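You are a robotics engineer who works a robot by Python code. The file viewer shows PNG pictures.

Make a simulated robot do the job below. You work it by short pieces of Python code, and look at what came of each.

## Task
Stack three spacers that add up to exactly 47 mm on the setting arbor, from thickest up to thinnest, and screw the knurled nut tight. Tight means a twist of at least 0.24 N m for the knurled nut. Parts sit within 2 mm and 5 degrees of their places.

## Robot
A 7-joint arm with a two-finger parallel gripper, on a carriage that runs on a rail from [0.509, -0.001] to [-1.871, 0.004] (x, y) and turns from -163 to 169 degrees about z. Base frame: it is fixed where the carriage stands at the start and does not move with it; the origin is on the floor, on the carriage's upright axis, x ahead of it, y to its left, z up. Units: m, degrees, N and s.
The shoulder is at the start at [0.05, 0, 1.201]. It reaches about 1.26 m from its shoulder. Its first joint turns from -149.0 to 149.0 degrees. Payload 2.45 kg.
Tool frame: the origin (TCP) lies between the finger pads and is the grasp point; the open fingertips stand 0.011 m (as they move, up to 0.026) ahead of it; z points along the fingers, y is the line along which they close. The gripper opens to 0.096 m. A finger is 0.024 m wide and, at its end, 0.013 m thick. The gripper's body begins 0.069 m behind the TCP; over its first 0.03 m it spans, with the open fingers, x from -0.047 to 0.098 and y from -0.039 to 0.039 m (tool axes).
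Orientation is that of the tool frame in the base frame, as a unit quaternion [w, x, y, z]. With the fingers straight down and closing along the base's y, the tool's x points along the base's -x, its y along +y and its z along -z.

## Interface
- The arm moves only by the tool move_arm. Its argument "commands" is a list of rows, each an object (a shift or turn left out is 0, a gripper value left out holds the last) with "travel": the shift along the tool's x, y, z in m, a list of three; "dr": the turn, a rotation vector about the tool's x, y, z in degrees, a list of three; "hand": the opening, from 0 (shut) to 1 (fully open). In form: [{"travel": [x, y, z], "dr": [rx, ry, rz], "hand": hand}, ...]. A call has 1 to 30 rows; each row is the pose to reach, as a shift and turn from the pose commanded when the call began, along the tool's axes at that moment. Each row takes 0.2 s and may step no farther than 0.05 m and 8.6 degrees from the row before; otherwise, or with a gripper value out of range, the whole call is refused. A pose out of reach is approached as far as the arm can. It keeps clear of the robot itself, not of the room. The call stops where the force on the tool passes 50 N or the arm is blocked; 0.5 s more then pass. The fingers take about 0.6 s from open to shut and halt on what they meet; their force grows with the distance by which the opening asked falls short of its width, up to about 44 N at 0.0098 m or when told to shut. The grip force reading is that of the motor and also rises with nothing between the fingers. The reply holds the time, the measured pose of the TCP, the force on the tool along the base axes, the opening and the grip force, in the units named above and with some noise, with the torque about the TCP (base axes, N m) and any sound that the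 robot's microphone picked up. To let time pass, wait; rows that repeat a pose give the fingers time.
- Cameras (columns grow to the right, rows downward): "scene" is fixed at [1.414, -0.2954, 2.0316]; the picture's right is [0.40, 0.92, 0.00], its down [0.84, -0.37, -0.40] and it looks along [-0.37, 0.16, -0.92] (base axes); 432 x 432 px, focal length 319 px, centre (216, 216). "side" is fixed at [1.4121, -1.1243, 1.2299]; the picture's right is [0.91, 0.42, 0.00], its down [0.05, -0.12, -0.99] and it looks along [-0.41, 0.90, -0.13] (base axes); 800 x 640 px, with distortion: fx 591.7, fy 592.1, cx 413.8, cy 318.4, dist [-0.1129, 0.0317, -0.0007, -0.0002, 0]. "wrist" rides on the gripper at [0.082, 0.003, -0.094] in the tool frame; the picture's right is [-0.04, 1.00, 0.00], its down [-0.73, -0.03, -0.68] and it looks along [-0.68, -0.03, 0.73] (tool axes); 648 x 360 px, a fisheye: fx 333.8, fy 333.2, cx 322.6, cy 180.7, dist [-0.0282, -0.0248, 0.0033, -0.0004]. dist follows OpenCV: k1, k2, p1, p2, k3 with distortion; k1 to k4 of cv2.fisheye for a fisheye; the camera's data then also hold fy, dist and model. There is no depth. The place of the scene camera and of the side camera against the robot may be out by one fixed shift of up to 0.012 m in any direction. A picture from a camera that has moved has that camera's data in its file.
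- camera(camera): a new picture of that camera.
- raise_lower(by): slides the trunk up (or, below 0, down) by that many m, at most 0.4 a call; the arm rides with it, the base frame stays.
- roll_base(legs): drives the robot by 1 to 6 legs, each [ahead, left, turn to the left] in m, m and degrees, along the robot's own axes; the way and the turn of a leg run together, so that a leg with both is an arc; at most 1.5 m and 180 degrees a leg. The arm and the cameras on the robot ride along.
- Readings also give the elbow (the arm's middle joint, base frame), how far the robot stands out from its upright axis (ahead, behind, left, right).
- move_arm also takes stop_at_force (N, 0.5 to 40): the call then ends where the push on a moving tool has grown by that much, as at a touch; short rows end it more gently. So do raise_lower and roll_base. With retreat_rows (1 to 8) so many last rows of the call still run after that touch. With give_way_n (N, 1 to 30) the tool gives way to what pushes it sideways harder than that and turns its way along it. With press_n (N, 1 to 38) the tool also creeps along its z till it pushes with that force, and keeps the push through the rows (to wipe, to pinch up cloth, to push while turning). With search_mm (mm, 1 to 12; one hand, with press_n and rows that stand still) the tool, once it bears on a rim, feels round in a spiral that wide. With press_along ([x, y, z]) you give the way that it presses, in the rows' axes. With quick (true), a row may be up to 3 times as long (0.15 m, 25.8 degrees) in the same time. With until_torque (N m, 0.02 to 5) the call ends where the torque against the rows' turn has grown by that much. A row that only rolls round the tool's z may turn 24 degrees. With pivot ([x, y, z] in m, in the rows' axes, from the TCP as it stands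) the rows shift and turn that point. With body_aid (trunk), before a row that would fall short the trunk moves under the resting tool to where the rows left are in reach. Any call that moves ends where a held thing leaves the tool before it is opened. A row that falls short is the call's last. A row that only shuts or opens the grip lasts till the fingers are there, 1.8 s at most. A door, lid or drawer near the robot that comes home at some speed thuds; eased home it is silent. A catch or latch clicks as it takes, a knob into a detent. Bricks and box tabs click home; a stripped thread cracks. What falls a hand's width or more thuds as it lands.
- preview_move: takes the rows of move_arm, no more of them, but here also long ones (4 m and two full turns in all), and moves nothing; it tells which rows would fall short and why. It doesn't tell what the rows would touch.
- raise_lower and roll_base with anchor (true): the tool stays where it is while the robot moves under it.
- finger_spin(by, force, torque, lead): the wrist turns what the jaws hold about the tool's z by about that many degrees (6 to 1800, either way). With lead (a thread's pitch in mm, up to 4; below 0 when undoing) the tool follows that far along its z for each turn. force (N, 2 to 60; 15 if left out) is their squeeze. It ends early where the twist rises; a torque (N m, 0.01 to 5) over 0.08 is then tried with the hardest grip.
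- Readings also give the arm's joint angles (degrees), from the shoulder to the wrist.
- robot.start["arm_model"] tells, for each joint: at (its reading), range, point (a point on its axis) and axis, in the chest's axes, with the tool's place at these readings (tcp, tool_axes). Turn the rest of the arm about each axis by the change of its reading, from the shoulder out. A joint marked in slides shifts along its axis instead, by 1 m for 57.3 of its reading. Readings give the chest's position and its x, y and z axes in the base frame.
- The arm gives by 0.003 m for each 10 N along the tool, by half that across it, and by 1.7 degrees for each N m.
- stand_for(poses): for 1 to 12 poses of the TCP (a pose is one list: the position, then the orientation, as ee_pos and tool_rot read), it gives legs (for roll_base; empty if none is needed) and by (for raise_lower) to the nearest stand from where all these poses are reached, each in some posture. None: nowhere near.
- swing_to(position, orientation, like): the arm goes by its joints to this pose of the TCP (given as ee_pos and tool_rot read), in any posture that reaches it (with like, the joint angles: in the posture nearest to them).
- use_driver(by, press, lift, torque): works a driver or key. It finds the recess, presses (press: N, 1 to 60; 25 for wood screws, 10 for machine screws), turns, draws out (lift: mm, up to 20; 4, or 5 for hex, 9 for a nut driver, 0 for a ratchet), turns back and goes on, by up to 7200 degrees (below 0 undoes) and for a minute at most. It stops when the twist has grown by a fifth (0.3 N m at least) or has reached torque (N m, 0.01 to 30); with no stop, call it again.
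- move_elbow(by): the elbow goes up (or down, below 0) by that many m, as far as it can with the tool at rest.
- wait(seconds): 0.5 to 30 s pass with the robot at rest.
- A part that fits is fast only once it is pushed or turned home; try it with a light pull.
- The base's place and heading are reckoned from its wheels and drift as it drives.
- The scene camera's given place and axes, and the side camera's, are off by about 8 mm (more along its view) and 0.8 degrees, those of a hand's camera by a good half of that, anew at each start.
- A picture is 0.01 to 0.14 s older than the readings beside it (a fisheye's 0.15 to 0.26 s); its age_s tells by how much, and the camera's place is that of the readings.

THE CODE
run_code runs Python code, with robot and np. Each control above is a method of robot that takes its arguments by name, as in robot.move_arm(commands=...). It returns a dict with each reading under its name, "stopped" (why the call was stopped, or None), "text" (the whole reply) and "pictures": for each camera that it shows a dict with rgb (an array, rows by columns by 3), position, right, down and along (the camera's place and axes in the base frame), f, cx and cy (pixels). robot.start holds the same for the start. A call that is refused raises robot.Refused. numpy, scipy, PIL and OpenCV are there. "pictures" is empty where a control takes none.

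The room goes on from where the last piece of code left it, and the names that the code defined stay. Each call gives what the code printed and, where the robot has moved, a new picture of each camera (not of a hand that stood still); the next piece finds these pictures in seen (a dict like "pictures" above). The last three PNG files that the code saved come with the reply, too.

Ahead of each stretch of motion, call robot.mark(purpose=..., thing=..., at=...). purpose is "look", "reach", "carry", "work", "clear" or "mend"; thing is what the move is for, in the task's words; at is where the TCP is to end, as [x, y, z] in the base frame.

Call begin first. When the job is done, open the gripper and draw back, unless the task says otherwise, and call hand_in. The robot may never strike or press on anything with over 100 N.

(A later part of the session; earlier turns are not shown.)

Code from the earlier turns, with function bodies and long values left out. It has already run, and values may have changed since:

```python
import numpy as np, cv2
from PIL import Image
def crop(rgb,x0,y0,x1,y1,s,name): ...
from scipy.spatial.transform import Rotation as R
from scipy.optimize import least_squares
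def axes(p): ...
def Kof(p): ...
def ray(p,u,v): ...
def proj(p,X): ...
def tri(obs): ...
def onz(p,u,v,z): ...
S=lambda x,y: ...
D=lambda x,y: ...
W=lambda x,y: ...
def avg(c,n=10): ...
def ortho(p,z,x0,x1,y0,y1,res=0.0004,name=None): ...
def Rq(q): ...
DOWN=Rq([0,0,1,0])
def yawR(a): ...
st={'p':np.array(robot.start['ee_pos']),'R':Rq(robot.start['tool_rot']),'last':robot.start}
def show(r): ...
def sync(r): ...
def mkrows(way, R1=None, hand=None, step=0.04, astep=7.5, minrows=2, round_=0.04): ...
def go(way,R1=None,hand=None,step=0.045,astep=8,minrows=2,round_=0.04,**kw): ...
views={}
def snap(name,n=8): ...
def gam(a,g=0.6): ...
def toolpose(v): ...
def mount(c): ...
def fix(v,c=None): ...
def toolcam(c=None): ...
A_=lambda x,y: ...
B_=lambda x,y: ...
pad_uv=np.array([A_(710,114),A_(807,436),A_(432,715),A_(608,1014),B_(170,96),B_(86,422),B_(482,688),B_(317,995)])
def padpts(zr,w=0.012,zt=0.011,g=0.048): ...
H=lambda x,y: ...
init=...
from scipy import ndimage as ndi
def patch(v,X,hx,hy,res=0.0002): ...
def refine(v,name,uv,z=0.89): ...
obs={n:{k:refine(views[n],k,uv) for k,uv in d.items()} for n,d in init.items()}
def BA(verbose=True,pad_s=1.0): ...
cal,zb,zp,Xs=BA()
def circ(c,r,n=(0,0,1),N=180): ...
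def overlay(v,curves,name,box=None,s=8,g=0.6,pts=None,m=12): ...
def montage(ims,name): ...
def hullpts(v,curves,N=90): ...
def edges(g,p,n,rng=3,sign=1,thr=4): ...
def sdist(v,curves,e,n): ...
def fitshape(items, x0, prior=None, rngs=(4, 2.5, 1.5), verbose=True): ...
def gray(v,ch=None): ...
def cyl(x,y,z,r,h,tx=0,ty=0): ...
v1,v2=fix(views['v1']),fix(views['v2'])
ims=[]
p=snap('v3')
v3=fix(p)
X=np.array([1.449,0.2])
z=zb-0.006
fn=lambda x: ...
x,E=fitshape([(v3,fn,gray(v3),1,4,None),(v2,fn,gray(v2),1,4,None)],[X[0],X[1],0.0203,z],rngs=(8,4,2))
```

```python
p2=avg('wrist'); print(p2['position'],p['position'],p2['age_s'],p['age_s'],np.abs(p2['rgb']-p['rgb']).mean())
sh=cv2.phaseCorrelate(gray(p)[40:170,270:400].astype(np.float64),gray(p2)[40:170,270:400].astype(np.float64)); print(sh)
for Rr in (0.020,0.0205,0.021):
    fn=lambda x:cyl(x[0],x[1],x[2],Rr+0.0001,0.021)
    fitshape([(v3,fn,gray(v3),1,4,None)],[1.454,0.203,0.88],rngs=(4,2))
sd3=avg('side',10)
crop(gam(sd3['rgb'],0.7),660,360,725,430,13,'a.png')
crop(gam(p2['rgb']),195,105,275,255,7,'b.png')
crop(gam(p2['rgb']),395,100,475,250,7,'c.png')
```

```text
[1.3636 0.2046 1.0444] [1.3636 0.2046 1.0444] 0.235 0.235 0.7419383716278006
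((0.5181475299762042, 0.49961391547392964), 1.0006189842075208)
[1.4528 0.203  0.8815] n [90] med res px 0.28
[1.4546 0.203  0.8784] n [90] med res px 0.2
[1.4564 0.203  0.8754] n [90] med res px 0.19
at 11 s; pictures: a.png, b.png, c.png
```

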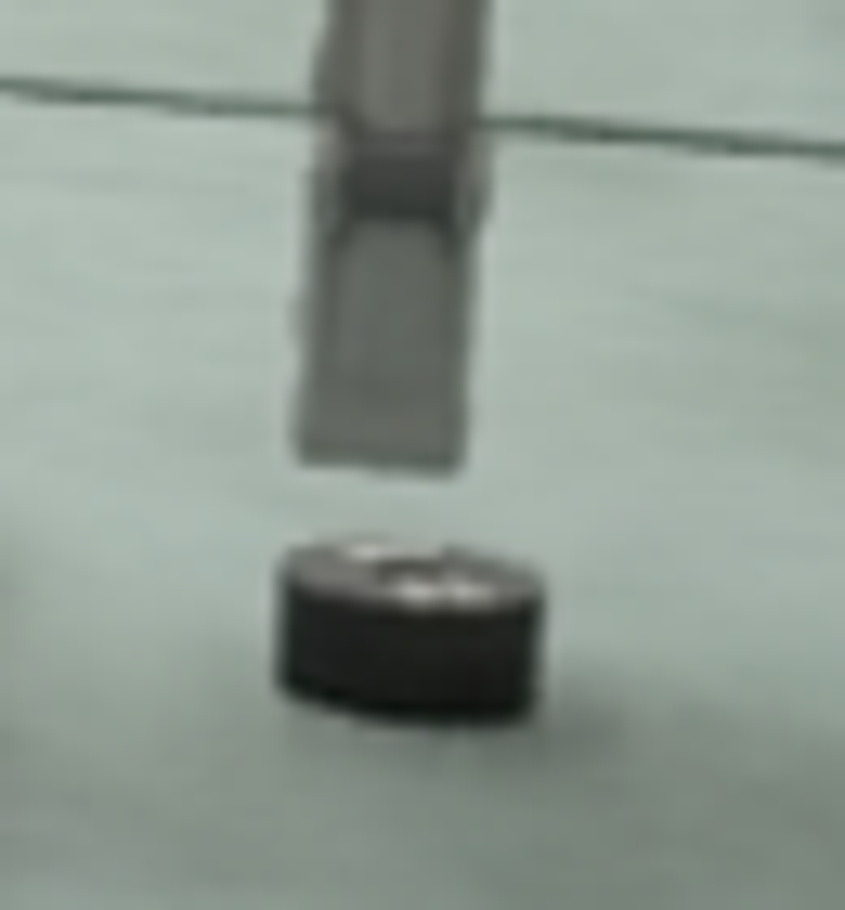

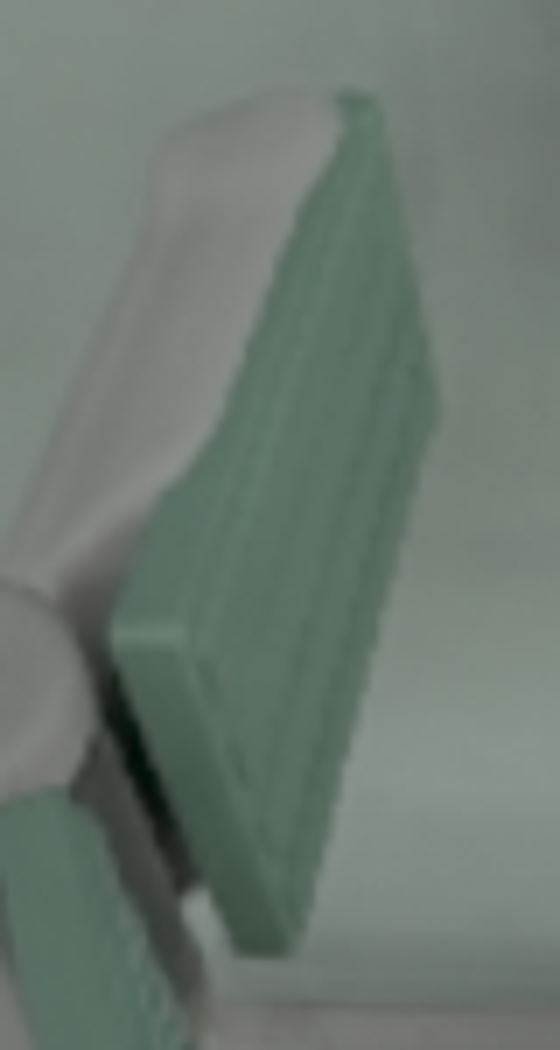

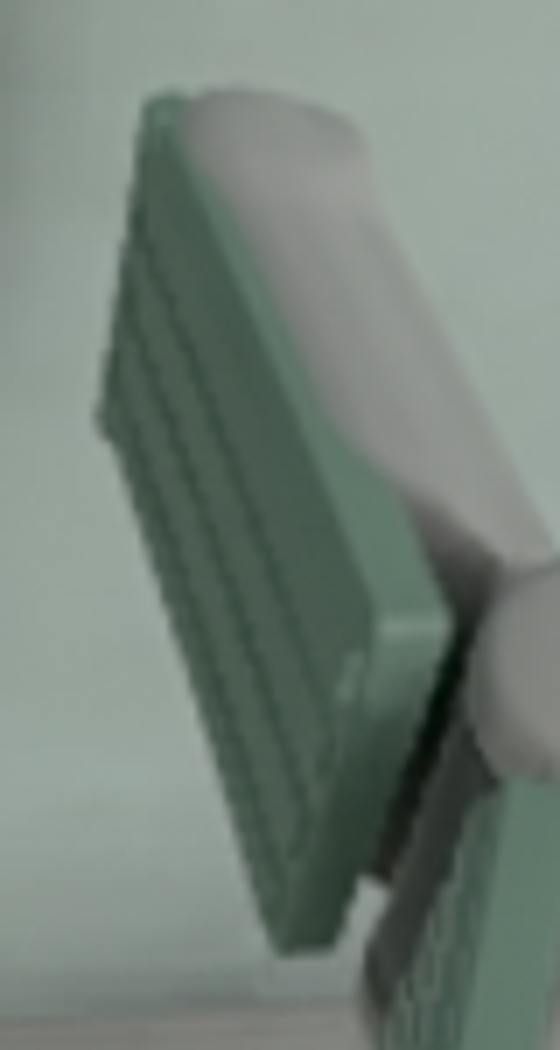

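```python
C=lambda x,y:(660+(x+.5)/13-.5,360+(y+.5)/13-.5)
def ony(p,u,v,y):
    d=ray(p,u,v);return p['position']+d*(y-p['position'][1])/d[1]
yo=0.016  # side camera frame minus arm frame, in y
fl=ony(sd3,*C(293,462),0.157+yo); frr=ony(sd3,*C(464,474),0.157+yo); print('finger',fl.round(4),frr.round(4))
fn=lambda x:cyl(x[0],0.203+yo,x[1],x[2],0.021)
x,E=fitshape([(sd3,fn,gray(sd3),1,4,lambda e,n:n[:,1]>-0.3)],[1.45,0.87,0.02],rngs=(3,2,1.5))
overlay(sd3,fn(x),'a.png',s=None,pts=E[0][0])
print('spacer minus finger: dx',x[0]-(fl[0]+frr[0])/2,'dz',x[1]-(fl[2]+frr[2])/2)
tc=toolcam()
for uv,sy in (((195+378/7,105+95/7),-1),((195+440/7,105+410/7),-1),((395+145/7,100+95/7),1),((395+95/7,100+415/7),1)):
    print(ony(tc,uv[0]-.43,uv[1]-.43,sy*0.03265).round(4))
for uv,sy in zip(pad_uv,[-1]*4+[1]*4): print('open',ony(tc,*uv,sy*0.048).round(4))
```

```text
finger [1.4297 0.173  0.9176] [1.4556 0.173  0.9181]
[1.4503 0.8692 0.0208] n [59] med res px 0.1
spacer minus finger: dx 0.00767008732696528 dz -0.048664172405783135
[ 0.0109 -0.0326  0.0223]
[-0.0116 -0.0326  0.0215]
[0.0111 0.0326 0.0218]
[-0.0128  0.0326  0.0228]
open [ 0.0104 -0.048   0.0124]
open [-0.013  -0.048   0.0118]
open [ 0.012  -0.048  -0.0319]
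open [-0.0102 -0.048  -0.0317]
open [0.0107 0.048  0.012 ]
open [-0.0135  0.048   0.0125]
open [ 0.0121  0.048  -0.0322]
open [-0.0104  0.048  -0.0317]
at 11 s; pictures: a.png
```

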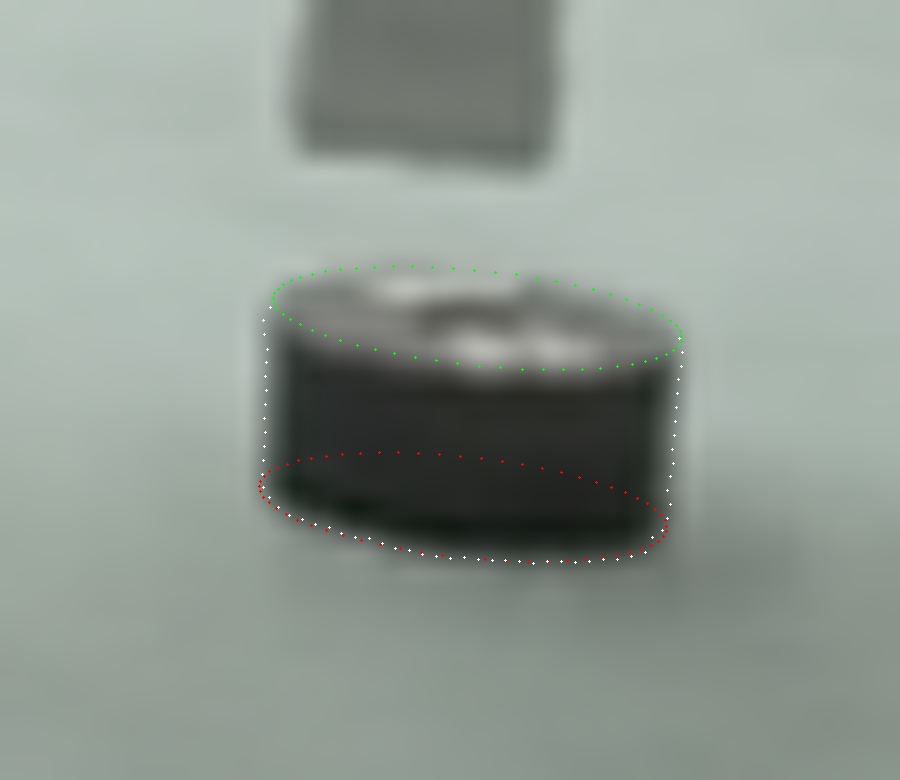

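```python
def grip(h):
    r=robot.move_arm(commands=[{'hand':h}]); show(r); st['hand']=h; st['last']=r; return r
robot.mark(purpose='reach',thing='21 mm spacer',at=[1.4545,0.2015,0.909])
r=go([[1.4543,0.2013,0.93],[1.4545,0.2015,0.909]],DOWN,step=0.018)
r=grip(0.3)
p=snap('v4'); v4=fix(p); print(toolpose(p)[0])
crop(gam(p['rgb']),230,80,440,260,5,'a.png')
sd4=avg('side',10)
crop(gam(sd4['rgb'],0.7),660,360,725,430,13,'b.png')
```

```text
{'t': 12.4, 'stopped': None, 'ee_pos': [1.4543, 0.2007, 0.9083], 'tool_rot': [0.0, 0.0, 1.0, 0.001], 'force': [0.2, -0.1, 0.1], 'torque': [0.0, 0.02, 0.03], 'finger_gap': 0.0653, 'grasp_force': 0.2, 'joint angles': [-11.4, 85.5, 14.6, 15.2, 0.1, -85.6, 11.9]}
    ["joints allow a turn about the tool's z of: [160.0, -180.0]"]
{'t': 13.1, 'stopped': None, 'ee_pos': [1.4543, 0.2008, 0.9086], 'tool_rot': [-0.001, 0.0, 1.0, 0.001], 'force': [-0.8, 0.6, 1.5], 'torque': [-0.01, -0.03, 0.01], 'finger_gap': 0.042, 'grasp_force': 43.3, 'joint angles': [-11.4, 85.6, 14.6, 15.2, 0.1, -85.6, 11.9]}
    ['mean force: [0.16, 0.11, 0.74]', "joints allow a turn about the tool's z of: [160.0, -180.0]"]
[1.45408585 0.2019111  0.90846846]
at 13 s; pictures: scene, wrist, side, a.png, b.png
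```

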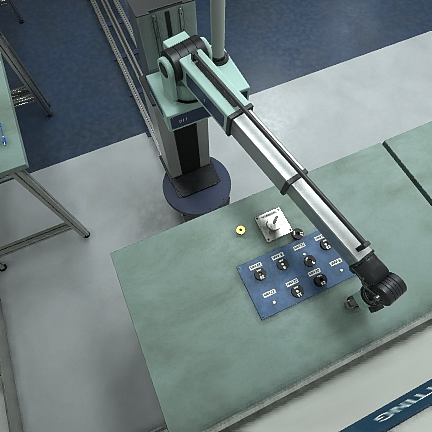

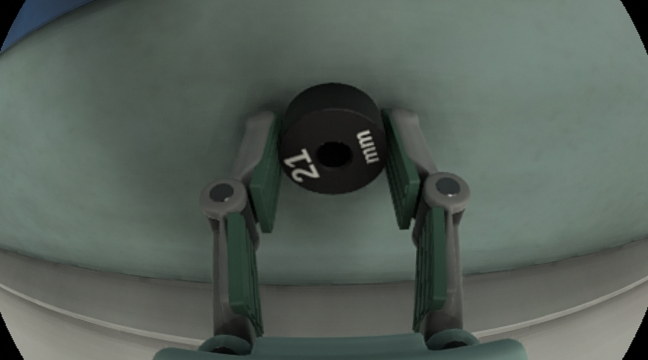

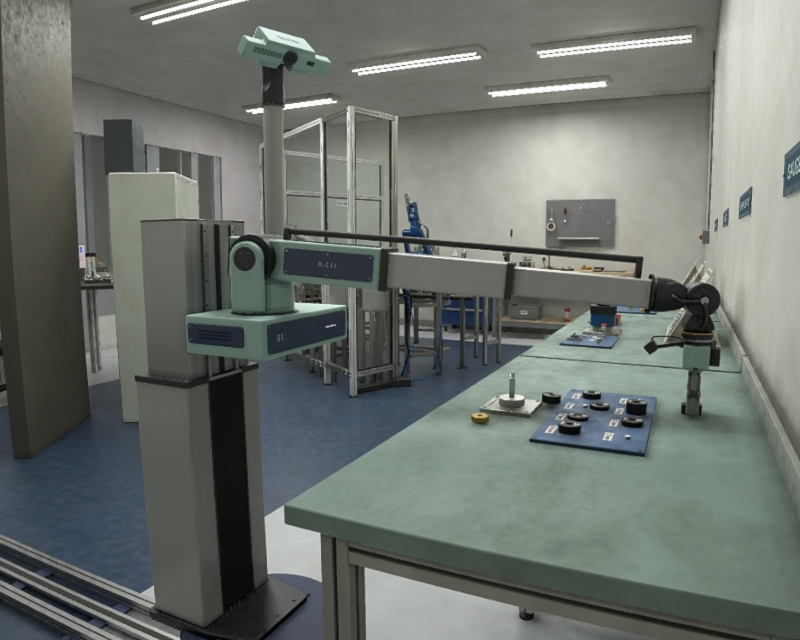

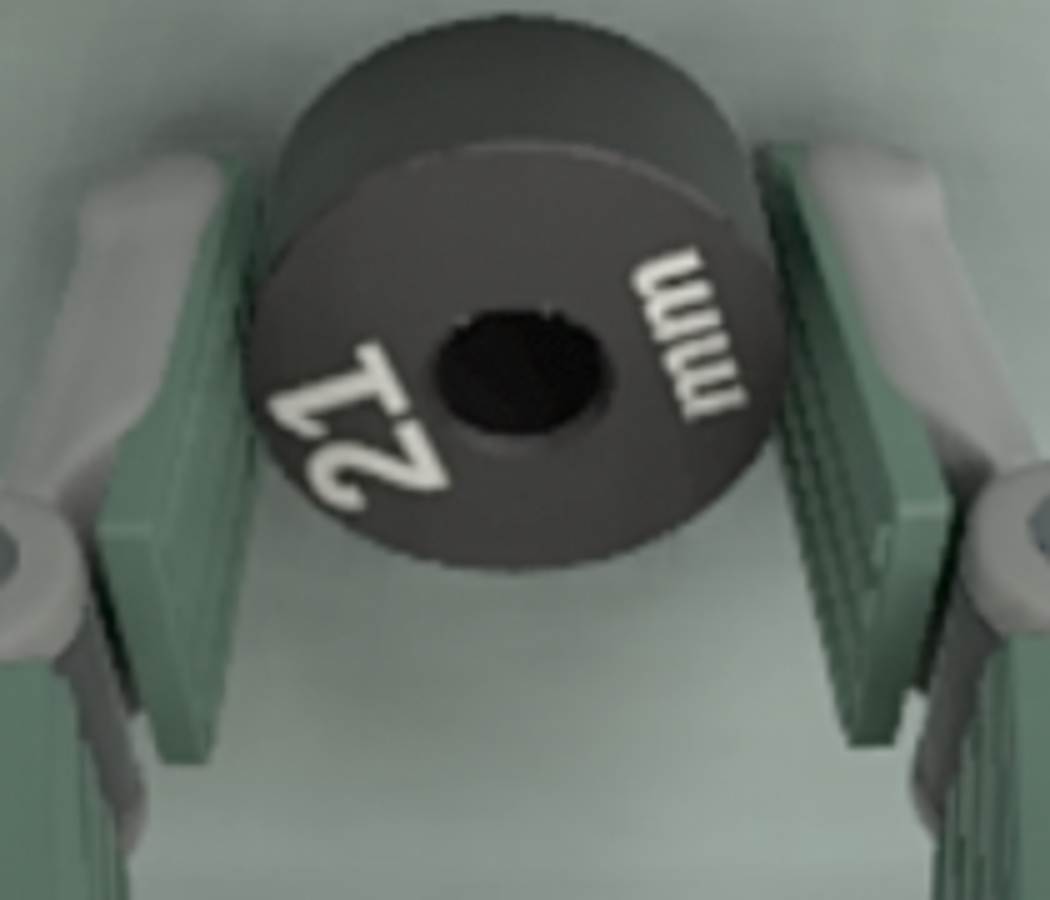

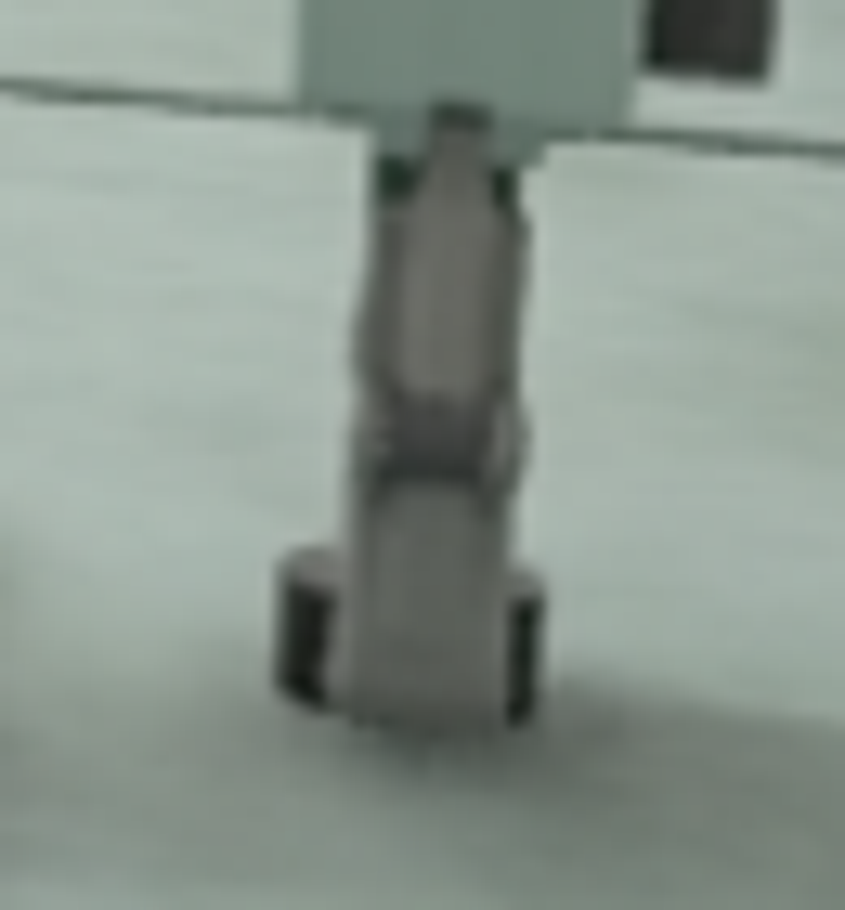

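```python
def disc(v,uv):
    g=gray(v,0); u0,v0=uv
    t=np.linspace(0,2*np.pi,60,endpoint=False); n=np.c_[np.cos(t),np.sin(t)]; c=np.array(uv,float)
    for it in range(3):
        if it==0: pp=c+n*9.5; rng=4
        else:
            (cx,cy),(a,b),an=el; Rm=R.from_euler('z',an,degrees=True).as_matrix()[:2,:2]; pp=(n*[a/2,b/2])@Rm.T+[cx,cy]; rng=2
        nn=pp-pp.mean(0); nn/=np.linalg.norm(nn,axis=1)[:,None]
        e,_=edges(g,pp,nn,rng,1,3); el=cv2.fitEllipse(e.astype(np.float32))
    return np.array(el[0]),el[1]
D0={'v0':((131,228),(538,217),0.096),'v3':((183,202),(486,193),0.0653),'v4':((220,193),(448,186),0.042)}
dis={}
for n,(a,b,g_) in D0.items():
    da,db=disc(views[n],a),disc(views[n],b); dis[n]=np.array([da[0],db[0]]); print(n,da,db)
E_=lambda x,y:(195+(x+.5)/7-.5,105+(y+.5)/7-.5); F_=lambda x,y:(395+(x+.5)/7-.5,100+(y+.5)/7-.5); G_=lambda x,y:(230+(x+.5)/5-.5,80+(y+.5)/5-.5)
pads={'v0':pad_uv,'v3':np.array([E_(377,94),E_(441,410),E_(183,632),E_(291,956),F_(145,94),F_(95,416),F_(378,620),F_(279,955)])}
def fingerres(c,y):
    zr,w,b,a3,a4,dx,db,dz,g4,wt=y; tc=toolcam(c); res=[]
    for n,g_,a in (('v0',0.096,0),('v3',0.0653,a3),('v4',g4,a4)):
        res.append((proj(tc,[[dx,s_*(g_/2+db),dz+a] for s_ in(-1,1)])-dis[n]).ravel()/0.2)
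        if n in pads:
            pp=np.array([[sx*ww,sy*(g_/2+b),z+a] for sy in(-1,1) for z,ww in((0.0105,wt),(zr,w)) for sx in (1,-1)])
            res.append((proj(tc,pp)-pads[n]).ravel()/1.0)
    res.append([(w-0.0115)/0.001,(wt-0.0115)/0.001,b/0.002,(g4-0.042)/0.001])
    return np.concatenate(res)
y0=np.array([-0.032,0.0115,0.0005,0.01,0.013,0.015,0.018,-0.03,0.042,0.0115])
s=least_squares(lambda x:np.r_[fingerres(x[:6],x[6:]),(x[:3]-np.radians([0.2,-0.2,0.27]))/0.004,x[3:6]/0.005],np.r_[cal,y0],x_scale=0.001)
sd=np.sqrt(np.diag(np.linalg.inv(s.jac.T@s.jac)))
print(np.degrees(s.x[:3]).round(2),(s.x[3:6]*1e3).round(1),(sd[3:6]*1e3).round(1),(s.x[6:]*1e3).round(1),s.cost); print(s.fun.round(1))
```

```text
v0 (array([130.61738586, 227.77677917]), (16.89665412902832, 24.0780029296875)) (array([538.09832764, 216.78765869]), (16.977479934692383, 22.693370819091797))
v3 (array([182.02108765, 201.67771912]), (16.443403244018555, 24.609359741210938)) (array([486.05960083, 193.53192139]), (16.814008712768555, 24.186222076416016))
v4 (array([220.89892578, 192.00004578]), (17.25255584716797, 25.021183013916016)) (array([447.46343994, 185.89637756]), (17.057828903198242, 25.028465270996094))
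[0.15 0.34 0.12] [-1.7 -3.3  1.4] [0.8 0.3 1.2] [-33.8  11.6   1.9  11.1  15.1  12.5  14.2 -37.4  40.9  12. ] 26.22977591935893
[-0.  -0.2  0.1  0.2 -1.6 -0.7 -1.4 -1.4  1.1  0.1  0.7  0.8  1.1 -0.4
  1.7 -0.7 -1.7  0.  -0.8  1.1  0.6  0.3  0.4 -0.2 -1.8 -0.5 -1.5 -0.2
  0.7  0.2  1.9  0.1  1.6 -0.4  2.  -0.4 -1.6  0.8 -1.9  0.2 -0.4  0.2
 -0.3 -0.2  0.1  0.5  1.  -1.1 -0.2  2.4 -0.7 -0.3 -0.7  0.3]
at 13 s; pictures: none, as the robot has not moved
```

```python
fy=s.x[6:].copy(); cal=s.x[:6].copy()
def BA(verbose=True):
    names=sorted({k for d in obs.values() for k in d}); vn=list(obs); X0=[]
    for k in names:
        n=[n for n in obs if k in obs[n]][0]; X0.append(onz(fix(views[n]),*obs[n][k],0.89)[:2])
    def unpack(x):
        c=x[:6]; zb,zp=x[6:8]; y=x[8:18]; XY=x[18:18+2*len(names)].reshape(-1,2); dv=x[18+2*len(names):].reshape(-1,6)
        return c,zb,zp,y,{k:np.r_[XY[i],zp if k[0]=='p' else zb] for i,k in enumerate(names)},dv
    def f(x):
        c,zb,zp,y,Xs,dv=unpack(x); res=[]
        for i,n in enumerate(vn):
            v=fix(views[n],c); v['position']=v['position']+dv[i,:3]; A=R.from_rotvec(dv[i,3:]).apply(axes(v)); v['right'],v['down'],v['along']=A
            res.append((proj(v,[Xs[k] for k in obs[n]])-np.array(list(obs[n].values()))).ravel()/0.3)
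        res+= [fingerres(c,y)/1.3,c[:3]/0.008,c[3:]/0.004,dv[:,:3].ravel()/0.0006,dv[:,3:].ravel()/0.001]
        return np.concatenate(res)
    s=least_squares(f,np.r_[cal,0.89,0.892,fy,np.ravel(X0),np.zeros(6*len(vn))],x_scale=0.001,loss='soft_l1',f_scale=2)
    c,zb,zp,y,Xs,dv=unpack(s.x); sd=np.sqrt(np.diag(np.linalg.inv(s.jac.T@s.jac)))
    print('rot',np.degrees(c[:3]).round(2),np.degrees(sd[:3]).round(2),'t',(c[3:]*1e3).round(1),(sd[3:6]*1e3).round(1),'zb,zp',round(zb,4),round(zp,4),(sd[6:8]*1e3).round(1),'fy',(y*1e3).round(1),'cost',round(s.cost,1))
    if verbose:
        i=0
        for j,n in enumerate(vn):
            m=2*len(obs[n]); print(n,'rms',np.sqrt(np.mean((s.fun[i:i+m]*.3)**2)).round(2),(dv[j,:3]*1e3).round(2),np.degrees(dv[j,3:]).round(2)); i+=m
        print('plate centre',np.mean([Xs['ps%d'%i] for i in(1,2,3,4)],0).round(4))
    return c,zb,zp,Xs,dict(zip(vn,dv))
cal,zb,zp,Xs,DV=BA()
v1,v2,v3,v4=[fix(views['v%d'%i]) for i in(1,2,3,4)]
fn=lambda x:cyl(x[0],x[1],x[3],x[2],0.021)
x,E=fitshape([(v3,fn,gray(v3),1,4,None),(v2,fn,gray(v2),1,4,None)],[1.454,0.203,0.021,0.88],rngs=(4,2))
fn=lambda x:cyl(x[0],x[1],x[2],0.0211,0.021)
x,E=fitshape([(v3,fn,gray(v3),1,4,None)],[1.454,0.203,0.88],rngs=(4,2))
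x,E=fitshape([(v4,fn,gray(v4,1),1,4,lambda e,n:abs(n[:,1])>0.3)],x,rngs=(4,2)); print(x-toolpose(v4)[0])
i1=overlay(v4,fn(x)+[circ(x+[0,0,.021],0.0065)],None,s=6,pts=E[0][0])[0]
# arbor in v1
pc=np.mean([Xs['ps%d'%i] for i in(1,2,3,4)],0)
fn=lambda x:[circ([x[0],x[1],x[2]],x[3])]
xa,E=fitshape([(v1,fn,gray(v1),-1,3,None)],[pc[0],pc[1],zp+0.014,0.028],prior=lambda x:(x[:2]-pc[:2])/0.00005,rngs=(5,3,2))
tipuv=(365+604/9-.44,35+843/9-.44)
for z in (0.96,0.965,0.97,0.975): print(onz(v1,*tipuv,z).round(4))
i2=overlay(v1,fn(xa)+[circ([pc[0],pc[1],zp],xa[3]),circ(xa[:3],0.006),circ([pc[0],pc[1],0.97],0.005)],None,s=6,pts=E[0][0],g=1)[0]
montage([i1,i2],'a.png')
```

```text
rot [0.14 0.28 0.11] [0.11 0.29 0.12] t [-1.5 -3.4  1.4] [1.1 0.3 1.6] zb,zp 0.8901 0.8935 [2.1 2.1] fy [-33.8  11.7   2.   11.1  15.1  12.7  14.2 -37.5  40.9  12. ] cost 26.7
v1 rms 0.33 [ 0.45 -0.26  0.59] [-0.02 -0.06 -0.03]
v2 rms 0.13 [-0.45  0.26 -0.59] [0.02 0.04 0.02]
plate centre [1.086  0.0893 0.8935]
[1.4545 0.203  0.0215 0.8775] n [90, 90] med res px 0.31
[1.4529 0.2031 0.88  ] n [90] med res px 0.16
[1.4529 0.2019 0.8791] n [64] med res px 0.21
[-0.00219453  0.00368602 -0.02764152]
[1.0859 0.0899 0.9067 0.0271] n [87] med res px 0.39
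[1.0886 0.0911 0.96  ]
[1.0853 0.0892 0.965 ]
[1.0819 0.0874 0.97  ]
[1.0785 0.0855 0.975 ]
at 13 s; pictures: a.png
```

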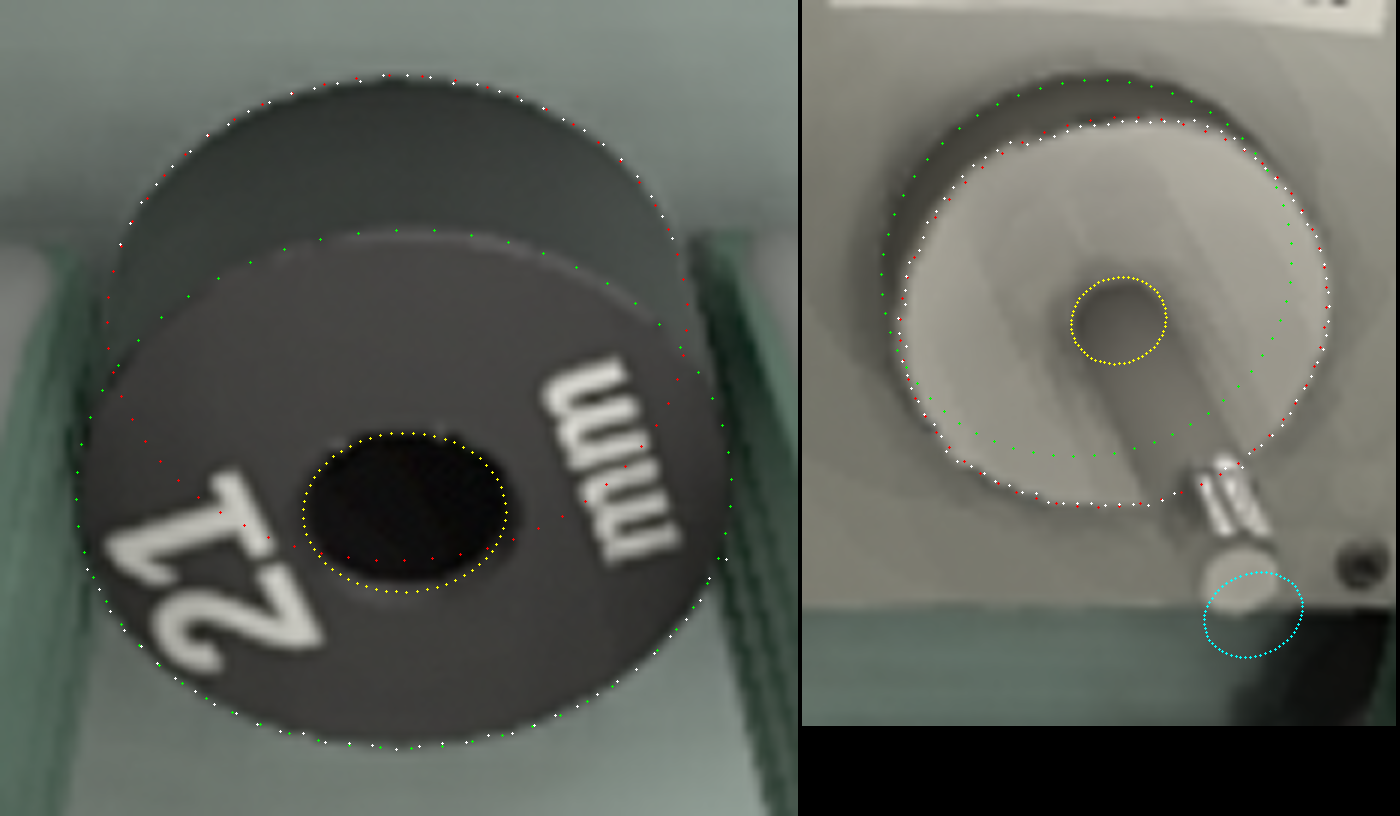

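```python
robot.mark(purpose='carry',thing='21 mm spacer onto the setting arbor',at=[1.087,0.0893,0.936])
r=go([[1.4545,0.2015,0.975],[1.13,0.10,1.025],[1.0875,0.0893,1.008]],DOWN,round_=0.05)
p=snap('v5'); v5=fix(p); print(toolpose(p)[0])
crop(gam(p['rgb'],0.8),200,0,470,220,4,'a.png')
sd5=avg('side',12)
crop(gam(sd5['rgb'],0.8),485,340,545,420,12,'b.png')
```

```text
{'t': 16.2, 'stopped': None, 'ee_pos': [1.0874, 0.0885, 1.0088], 'tool_rot': [0.0, 0.0, 1.0, 0.001], 'force': [0.0, 0.3, -1.9], 'torque': [0.0, -0.04, 0.02], 'finger_gap': 0.042, 'grasp_force': 44.0, 'joint angles': [-8.2, 92.2, 3.6, 4.2, 0.1, -92.3, 8.7]}
    ["joints allow a turn about the tool's z of: [160.0, -180.0]"]
[1.08618616 0.09175901 1.00659006]
at 16 s; pictures: scene, wrist, side, a.png, b.png
```

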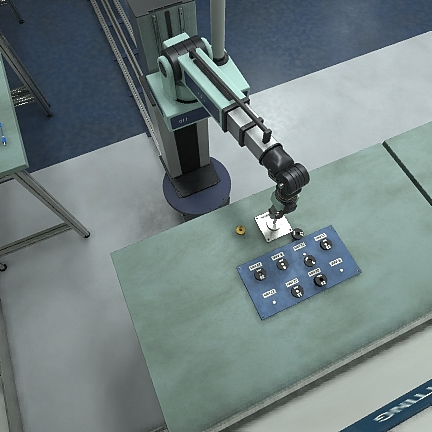

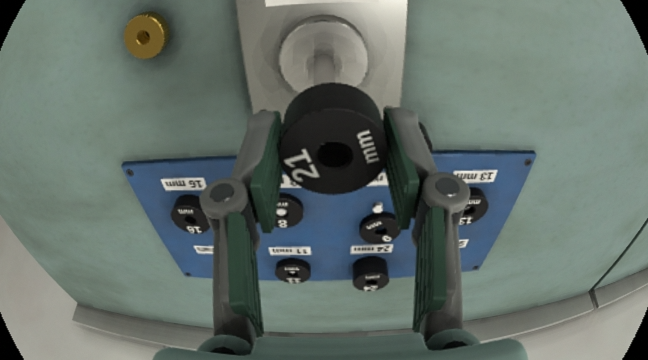

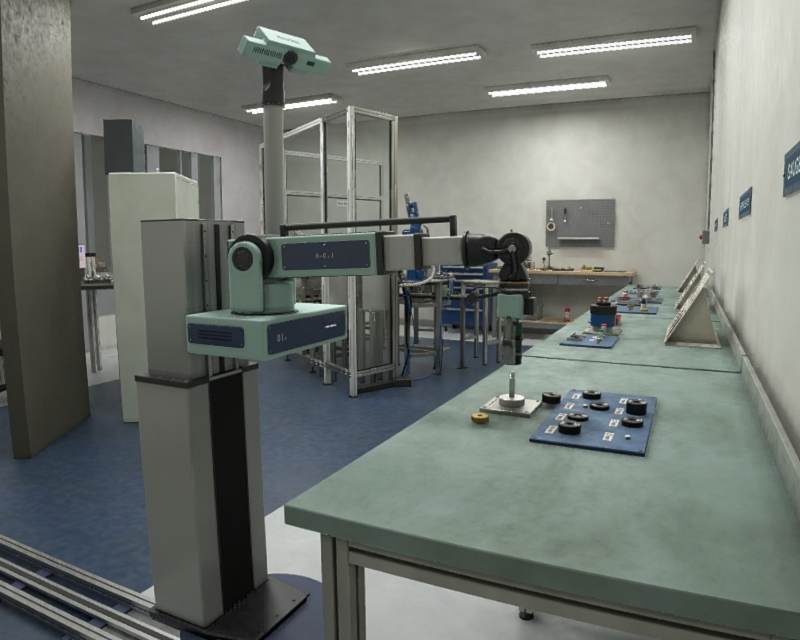

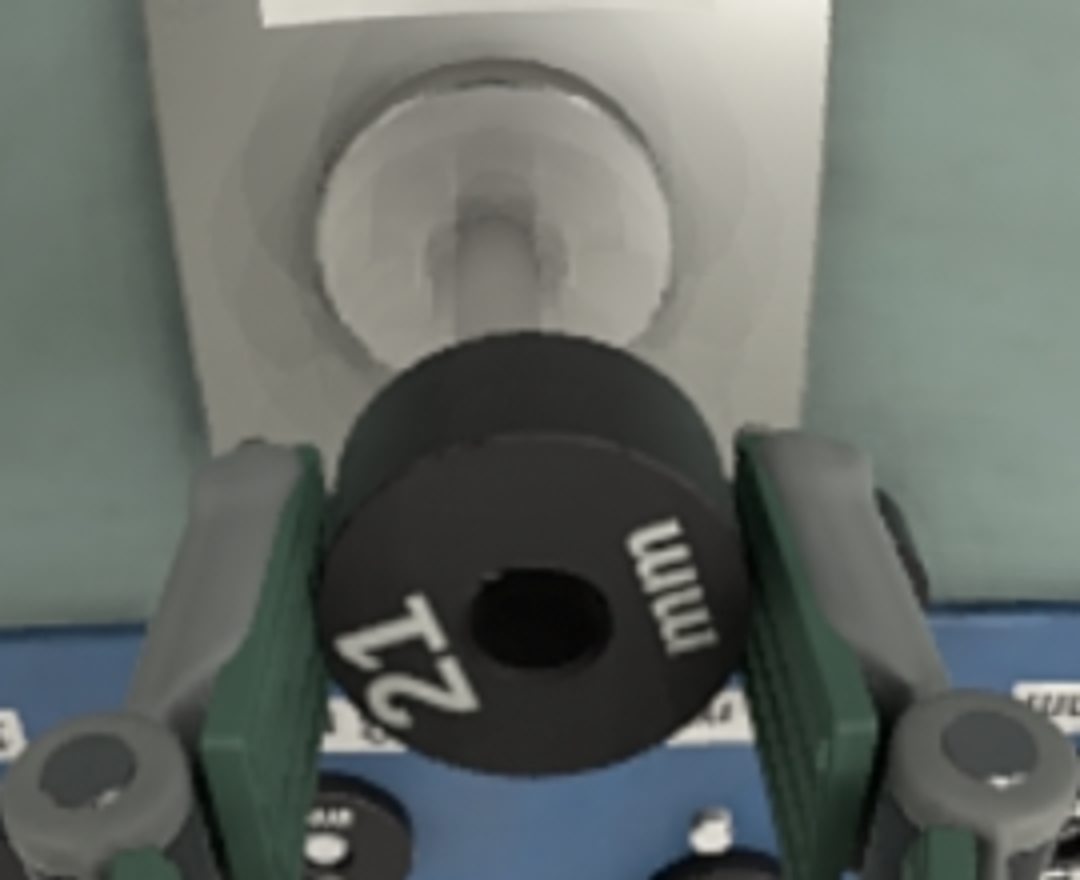

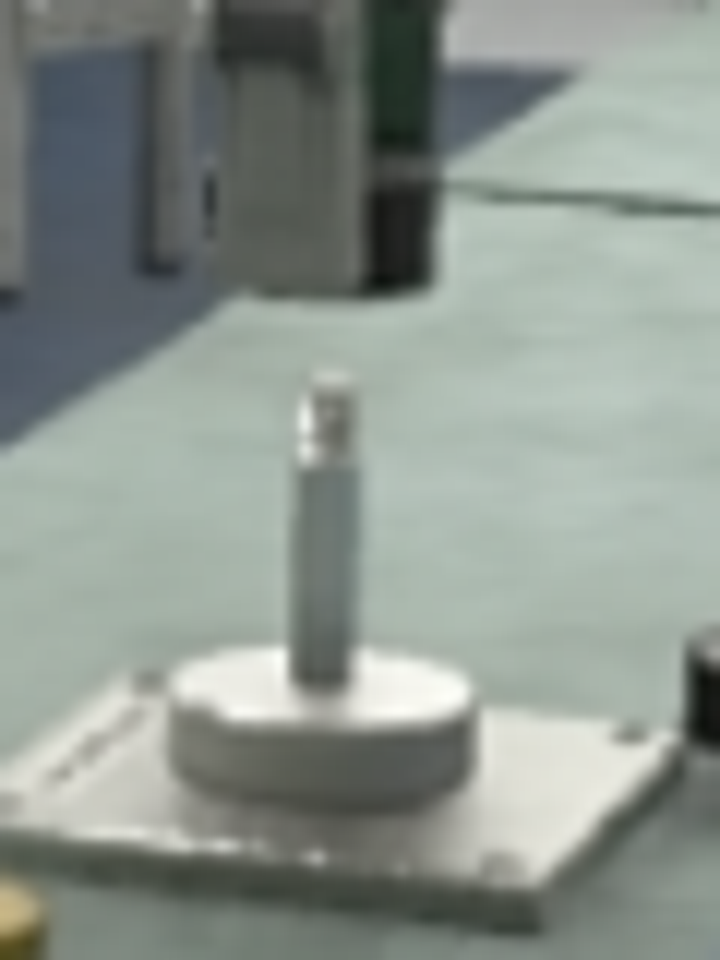

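```python
def addobs(n,keys):
    v=fix(views[n]); obs[n]={k:refine(v,k,proj(v,Xs[k])[0],Xs[k][2]) for k in keys}
    print({k:(obs[n][k]-proj(v,Xs[k])[0]).round(1).tolist() for k in keys})
addobs('v5',['bs1','bs2','bs3','bs4','L16','L11','L24'])
import inspect
SIGP=0.0012
def BA(verbose=True):
    names=sorted({k for d in obs.values() for k in d}); vn=list(obs); X0=[]
    for k in names:
        n=[n for n in obs if k in obs[n]][0]; X0.append(onz(fix(views[n]),*obs[n][k],0.89)[:2])
    def unpack(x):
        c=x[:6]; zb,zp=x[6:8]; y=x[8:18]; XY=x[18:18+2*len(names)].reshape(-1,2); dv=x[18+2*len(names):].reshape(-1,6)
        return c,zb,zp,y,{k:np.r_[XY[i],zp if k[0]=='p' else zb] for i,k in enumerate(names)},dv
    off=np.array([views[n]['tcp']-toolpose(views[n])[0] for n in vn])/2
    def f(x):
        c,zb,zp,y,Xs,dv=unpack(x); res=[]
        for i,n in enumerate(vn):
            v=fix(views[n],c); v['position']=v['position']+dv[i,:3]; A=R.from_rotvec(dv[i,3:]).apply(axes(v)); v['right'],v['down'],v['along']=A
            res.append((proj(v,[Xs[k] for k in obs[n]])-np.array(list(obs[n].values()))).ravel()/0.3)
        res+= [fingerres(c,y)/1.3,c[:3]/0.008,c[3:]/0.004,(dv[:,:3]-off).ravel()/0.0008,dv[:,3:].ravel()/0.0012]
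        return np.concatenate(res)
    s=least_squares(f,np.r_[cal,0.89,0.892,fy,np.ravel(X0),np.zeros(6*len(vn))],x_scale=0.001,loss='soft_l1',f_scale=2)
    c,zb,zp,y,Xs,dv=unpack(s.x); sd=np.sqrt(np.diag(np.linalg.inv(s.jac.T@s.jac)))
    print('rot',np.degrees(c[:3]).round(2),np.degrees(sd[:3]).round(2),'t',(c[3:]*1e3).round(1),(sd[3:6]*1e3).round(1),'zb,zp',round(zb,4),round(zp,4),(sd[6:8]*1e3).round(1),'cost',round(s.cost,1))
    if verbose:
        i=0
        for j,n in enumerate(vn):
            m=2*len(obs[n]); print(n,'rms',np.sqrt(np.mean((s.fun[i:i+m]*.3)**2)).round(2),(toolpose(views[n])[0]+dv[j,:3]).round(4),(dv[j,:3]*1e3).round(2),np.degrees(dv[j,3:]).round(2)); i+=m
        print('plate centre',np.mean([Xs['ps%d'%i] for i in(1,2,3,4)],0).round(4))
    return c,zb,zp,Xs,dict(zip(vn,dv))
cal,zb,zp,Xs,DV=BA()
def best(n):
    v=fix(views[n]); tp=toolpose(views[n])[0]
    d=DV[n] if n in DV else np.r_[(views[n]['tcp']-tp)/2,0,0,0]
    v['position']=v['position']+d[:3]; v['right'],v['down'],v['along']=R.from_rotvec(d[3:]).apply(axes(v)); v['tp']=tp+d[:3]; return v
v1,v5=best('v1'),best('v5')
pc=np.mean([Xs['ps%d'%i] for i in(1,2,3,4)],0)
fn=lambda x:[circ([x[0],x[1],x[2]],x[3])]
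xa,E=fitshape([(v1,fn,gray(v1),-1,3,None),(v5,fn,gray(v5),-1,3,lambda e,n:e[:,1]<82)],[pc[0],pc[1],zp+0.013,0.027],rngs=(4,2,1.5))
i2=overlay(v5,fn(xa)+[circ([xa[0],xa[1],zp],xa[3]),circ(xa[:3],0.006)],None,s=6,pts=E[1][0],g=1)[0]
fs=lambda x:cyl(x[0],x[1],x[2],0.0211,0.021)
xs,E=fitshape([(v5,fs,gray(v5,1),1,4,lambda e,n:abs(n[:,1])>0.3)],v5['tp']+[-0.001,0,-0.029],rngs=(4,2)); print('in hand',xs-v5['tp'],'spacer-arbor',xs-xa[:3])
i1=overlay(v5,fs(xs)+[circ(xs+[0,0,.021],0.0065)],None,s=6,pts=E[0][0])[0]
montage([i1,i2],'a.png')
# side camera: shift so that the arbor fits
def arb(x): return cyl(xa[0]+x[0],xa[1]+0.006,xa[2]+x[1],x[2],0.043)
gs=gray(sd5,1)
xo,E=fitshape([(sd5,arb,gs,1,3,lambda e,n:(abs(n[:,1])<0.2)&(e[:,1]>382)&(e[:,1]<393))],[-0.005,-0.012,0.006],prior=lambda x:[(x[1]+0.012)/0.0001],rngs=(2.5,1.5))
off=np.array([xo[0],0.006,xo[1]])
overlay(sd5,[c+off for c in fs(xs)+fn(xa)+cyl(*xa[:3],0.006,0.043)+[circ([xa[0],xa[1],xa[2]+0.058],0.004)]],'b.png',s=12,pts=E[0][0],g=0.8);
```

```text
{'bs1': [-1.2, -4.1], 'bs2': [-0.5, -4.1], 'bs3': [-0.9, -2.5], 'bs4': [-1.4, 1.2], 'L16': [-1.7, -4.2], 'L11': [-0.7, -3.3], 'L24': [-0.6, -3.6]}
rot [0.07 0.43 0.03] [0.11 0.28 0.12] t [-1.7 -3.6  1. ] [1.1 0.3 1.6] zb,zp 0.8896 0.8934 [2.4 2.4] cost 53.9
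v1 rms 0.34 [1.0605 0.0292 1.0305] [ 0.21 -1.38  0.32] [-0.04 -0.03 -0.02]
v2 rms 0.25 [1.1697 0.1487 1.0014] [-1.21 -0.8  -0.99] [ 0.04  0.03 -0.04]
v5 rms 0.81 [1.0886 0.0912 1.0082] [ 2.41 -0.57  1.64] [ 0.01 -0.02  0.06]
plate centre [1.085  0.0883 0.8934]
[1.0841 0.0878 0.9101 0.0268] n [86, 57] med res px 0.38
[1.0873 0.0914 0.979 ] n [63] med res px 0.24
in hand [-0.00128674  0.00016612 -0.02925325] spacer-arbor [0.00321073 0.00357413 0.06887943]
[-0.0004 -0.012   0.006 ] n [39] med res px 0.1
at 16 s; pictures: a.png, b.png
```

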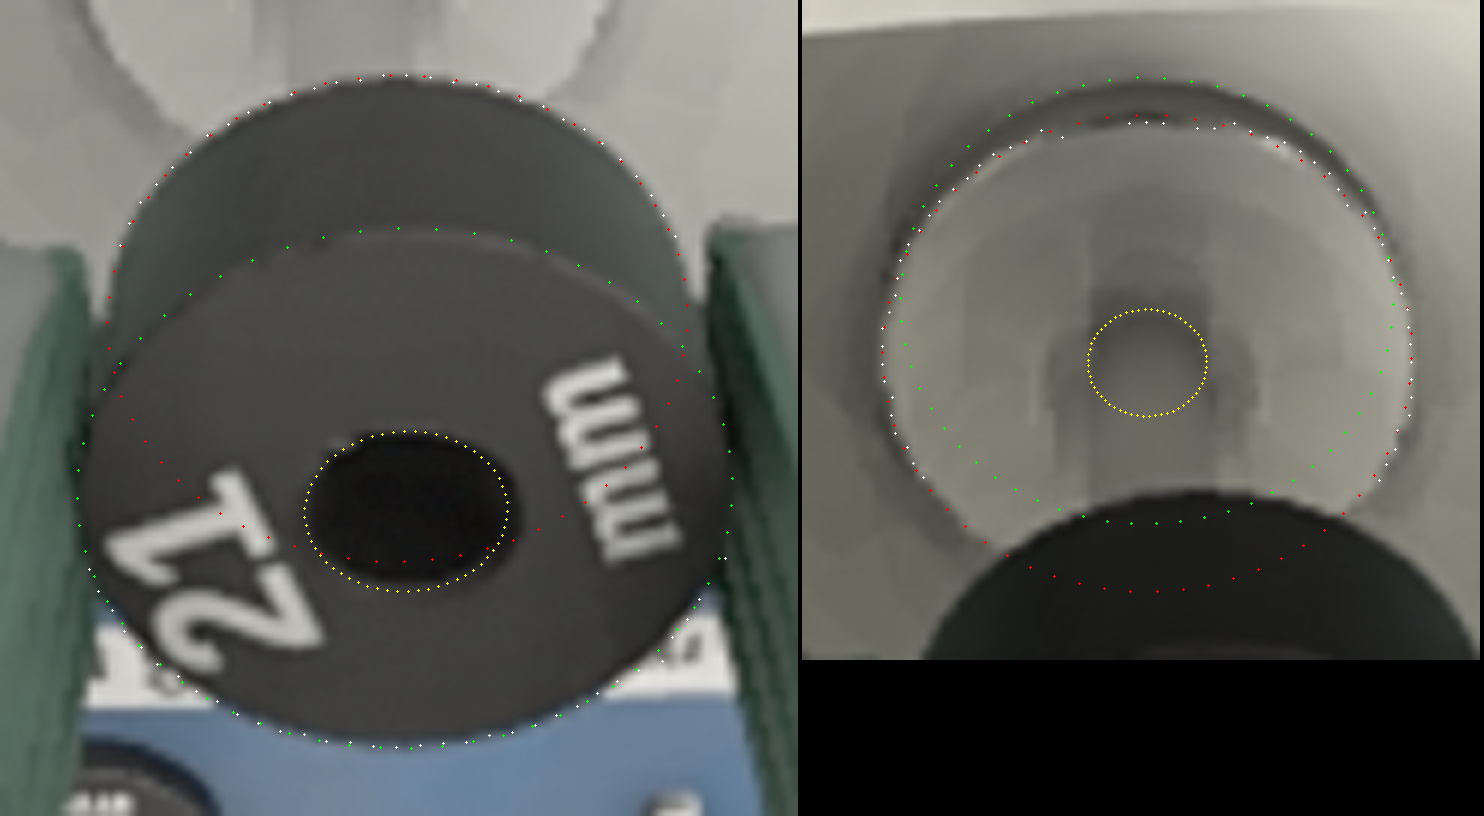

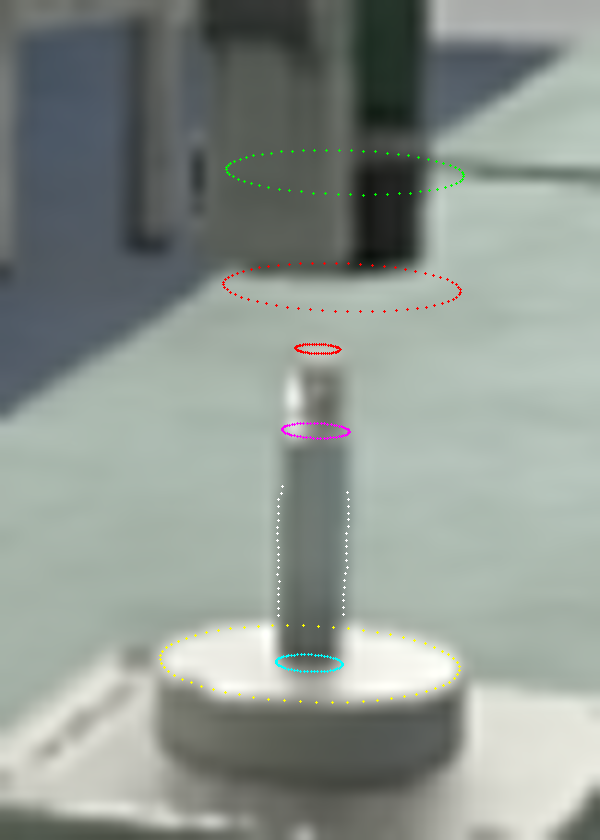

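```python
def shift(a,b,box):
    x0,y0,x1,y1=box; A=gray(a)[y0:y1,x0:x1].copy(); B=gray(b)[y0:y1,x0:x1].copy()
    w=np.eye(2,3,dtype=np.float32); cv2.findTransformECC(A,B,w,cv2.MOTION_TRANSLATION,(3,100,1e-6),None,1); return w[:,2].round(2)
q0=avg('wrist'); print('before wait',q0['position'],shift(views['v5'],q0,(110,5,185,70)))
r=robot.wait(seconds=0.5); show(r); st['last']=r
p=snap('v5b'); print(toolpose(p)[0],p['along'],views['v5']['along'])
print('nut shift',shift(views['v5'],p,(110,5,185,70)),'collar',shift(views['v5'],p,(270,0,380,75)),'board',shift(views['v5'],p,(270,235,400,300)))
sd5b=avg('side',12); print('side hand',shift(sd5,sd5b,(485,280,540,368)))
```

```text
before wait [1.0043 0.0944 1.1007] [-0. -0.]
{'t': 16.7, 'stopped': None, 'ee_pos': [1.0876, 0.0885, 1.0088], 'tool_rot': [-0.001, 0.0, 1.0, 0.001], 'force': [0.6, 0.7, -2.7], 'torque': [0.0, 0.0, 0.04], 'finger_gap': 0.042, 'grasp_force': 43.2, 'joint angles': [-8.2, 92.2, 3.6, 4.2, 0.1, -92.3, 8.7]}
    ['mean force: [0.13, 0.43, -1.99]']
[1.08635494 0.09180858 1.00656433] [ 0.6771 -0.0255 -0.7355] [ 0.6773 -0.0251 -0.7353]
nut shift [1.48 2.85] collar [1.78 3.32] board [1.11 1.65]
side hand [0.08 0.03]
at 17 s; pictures: scene, wrist, side
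```

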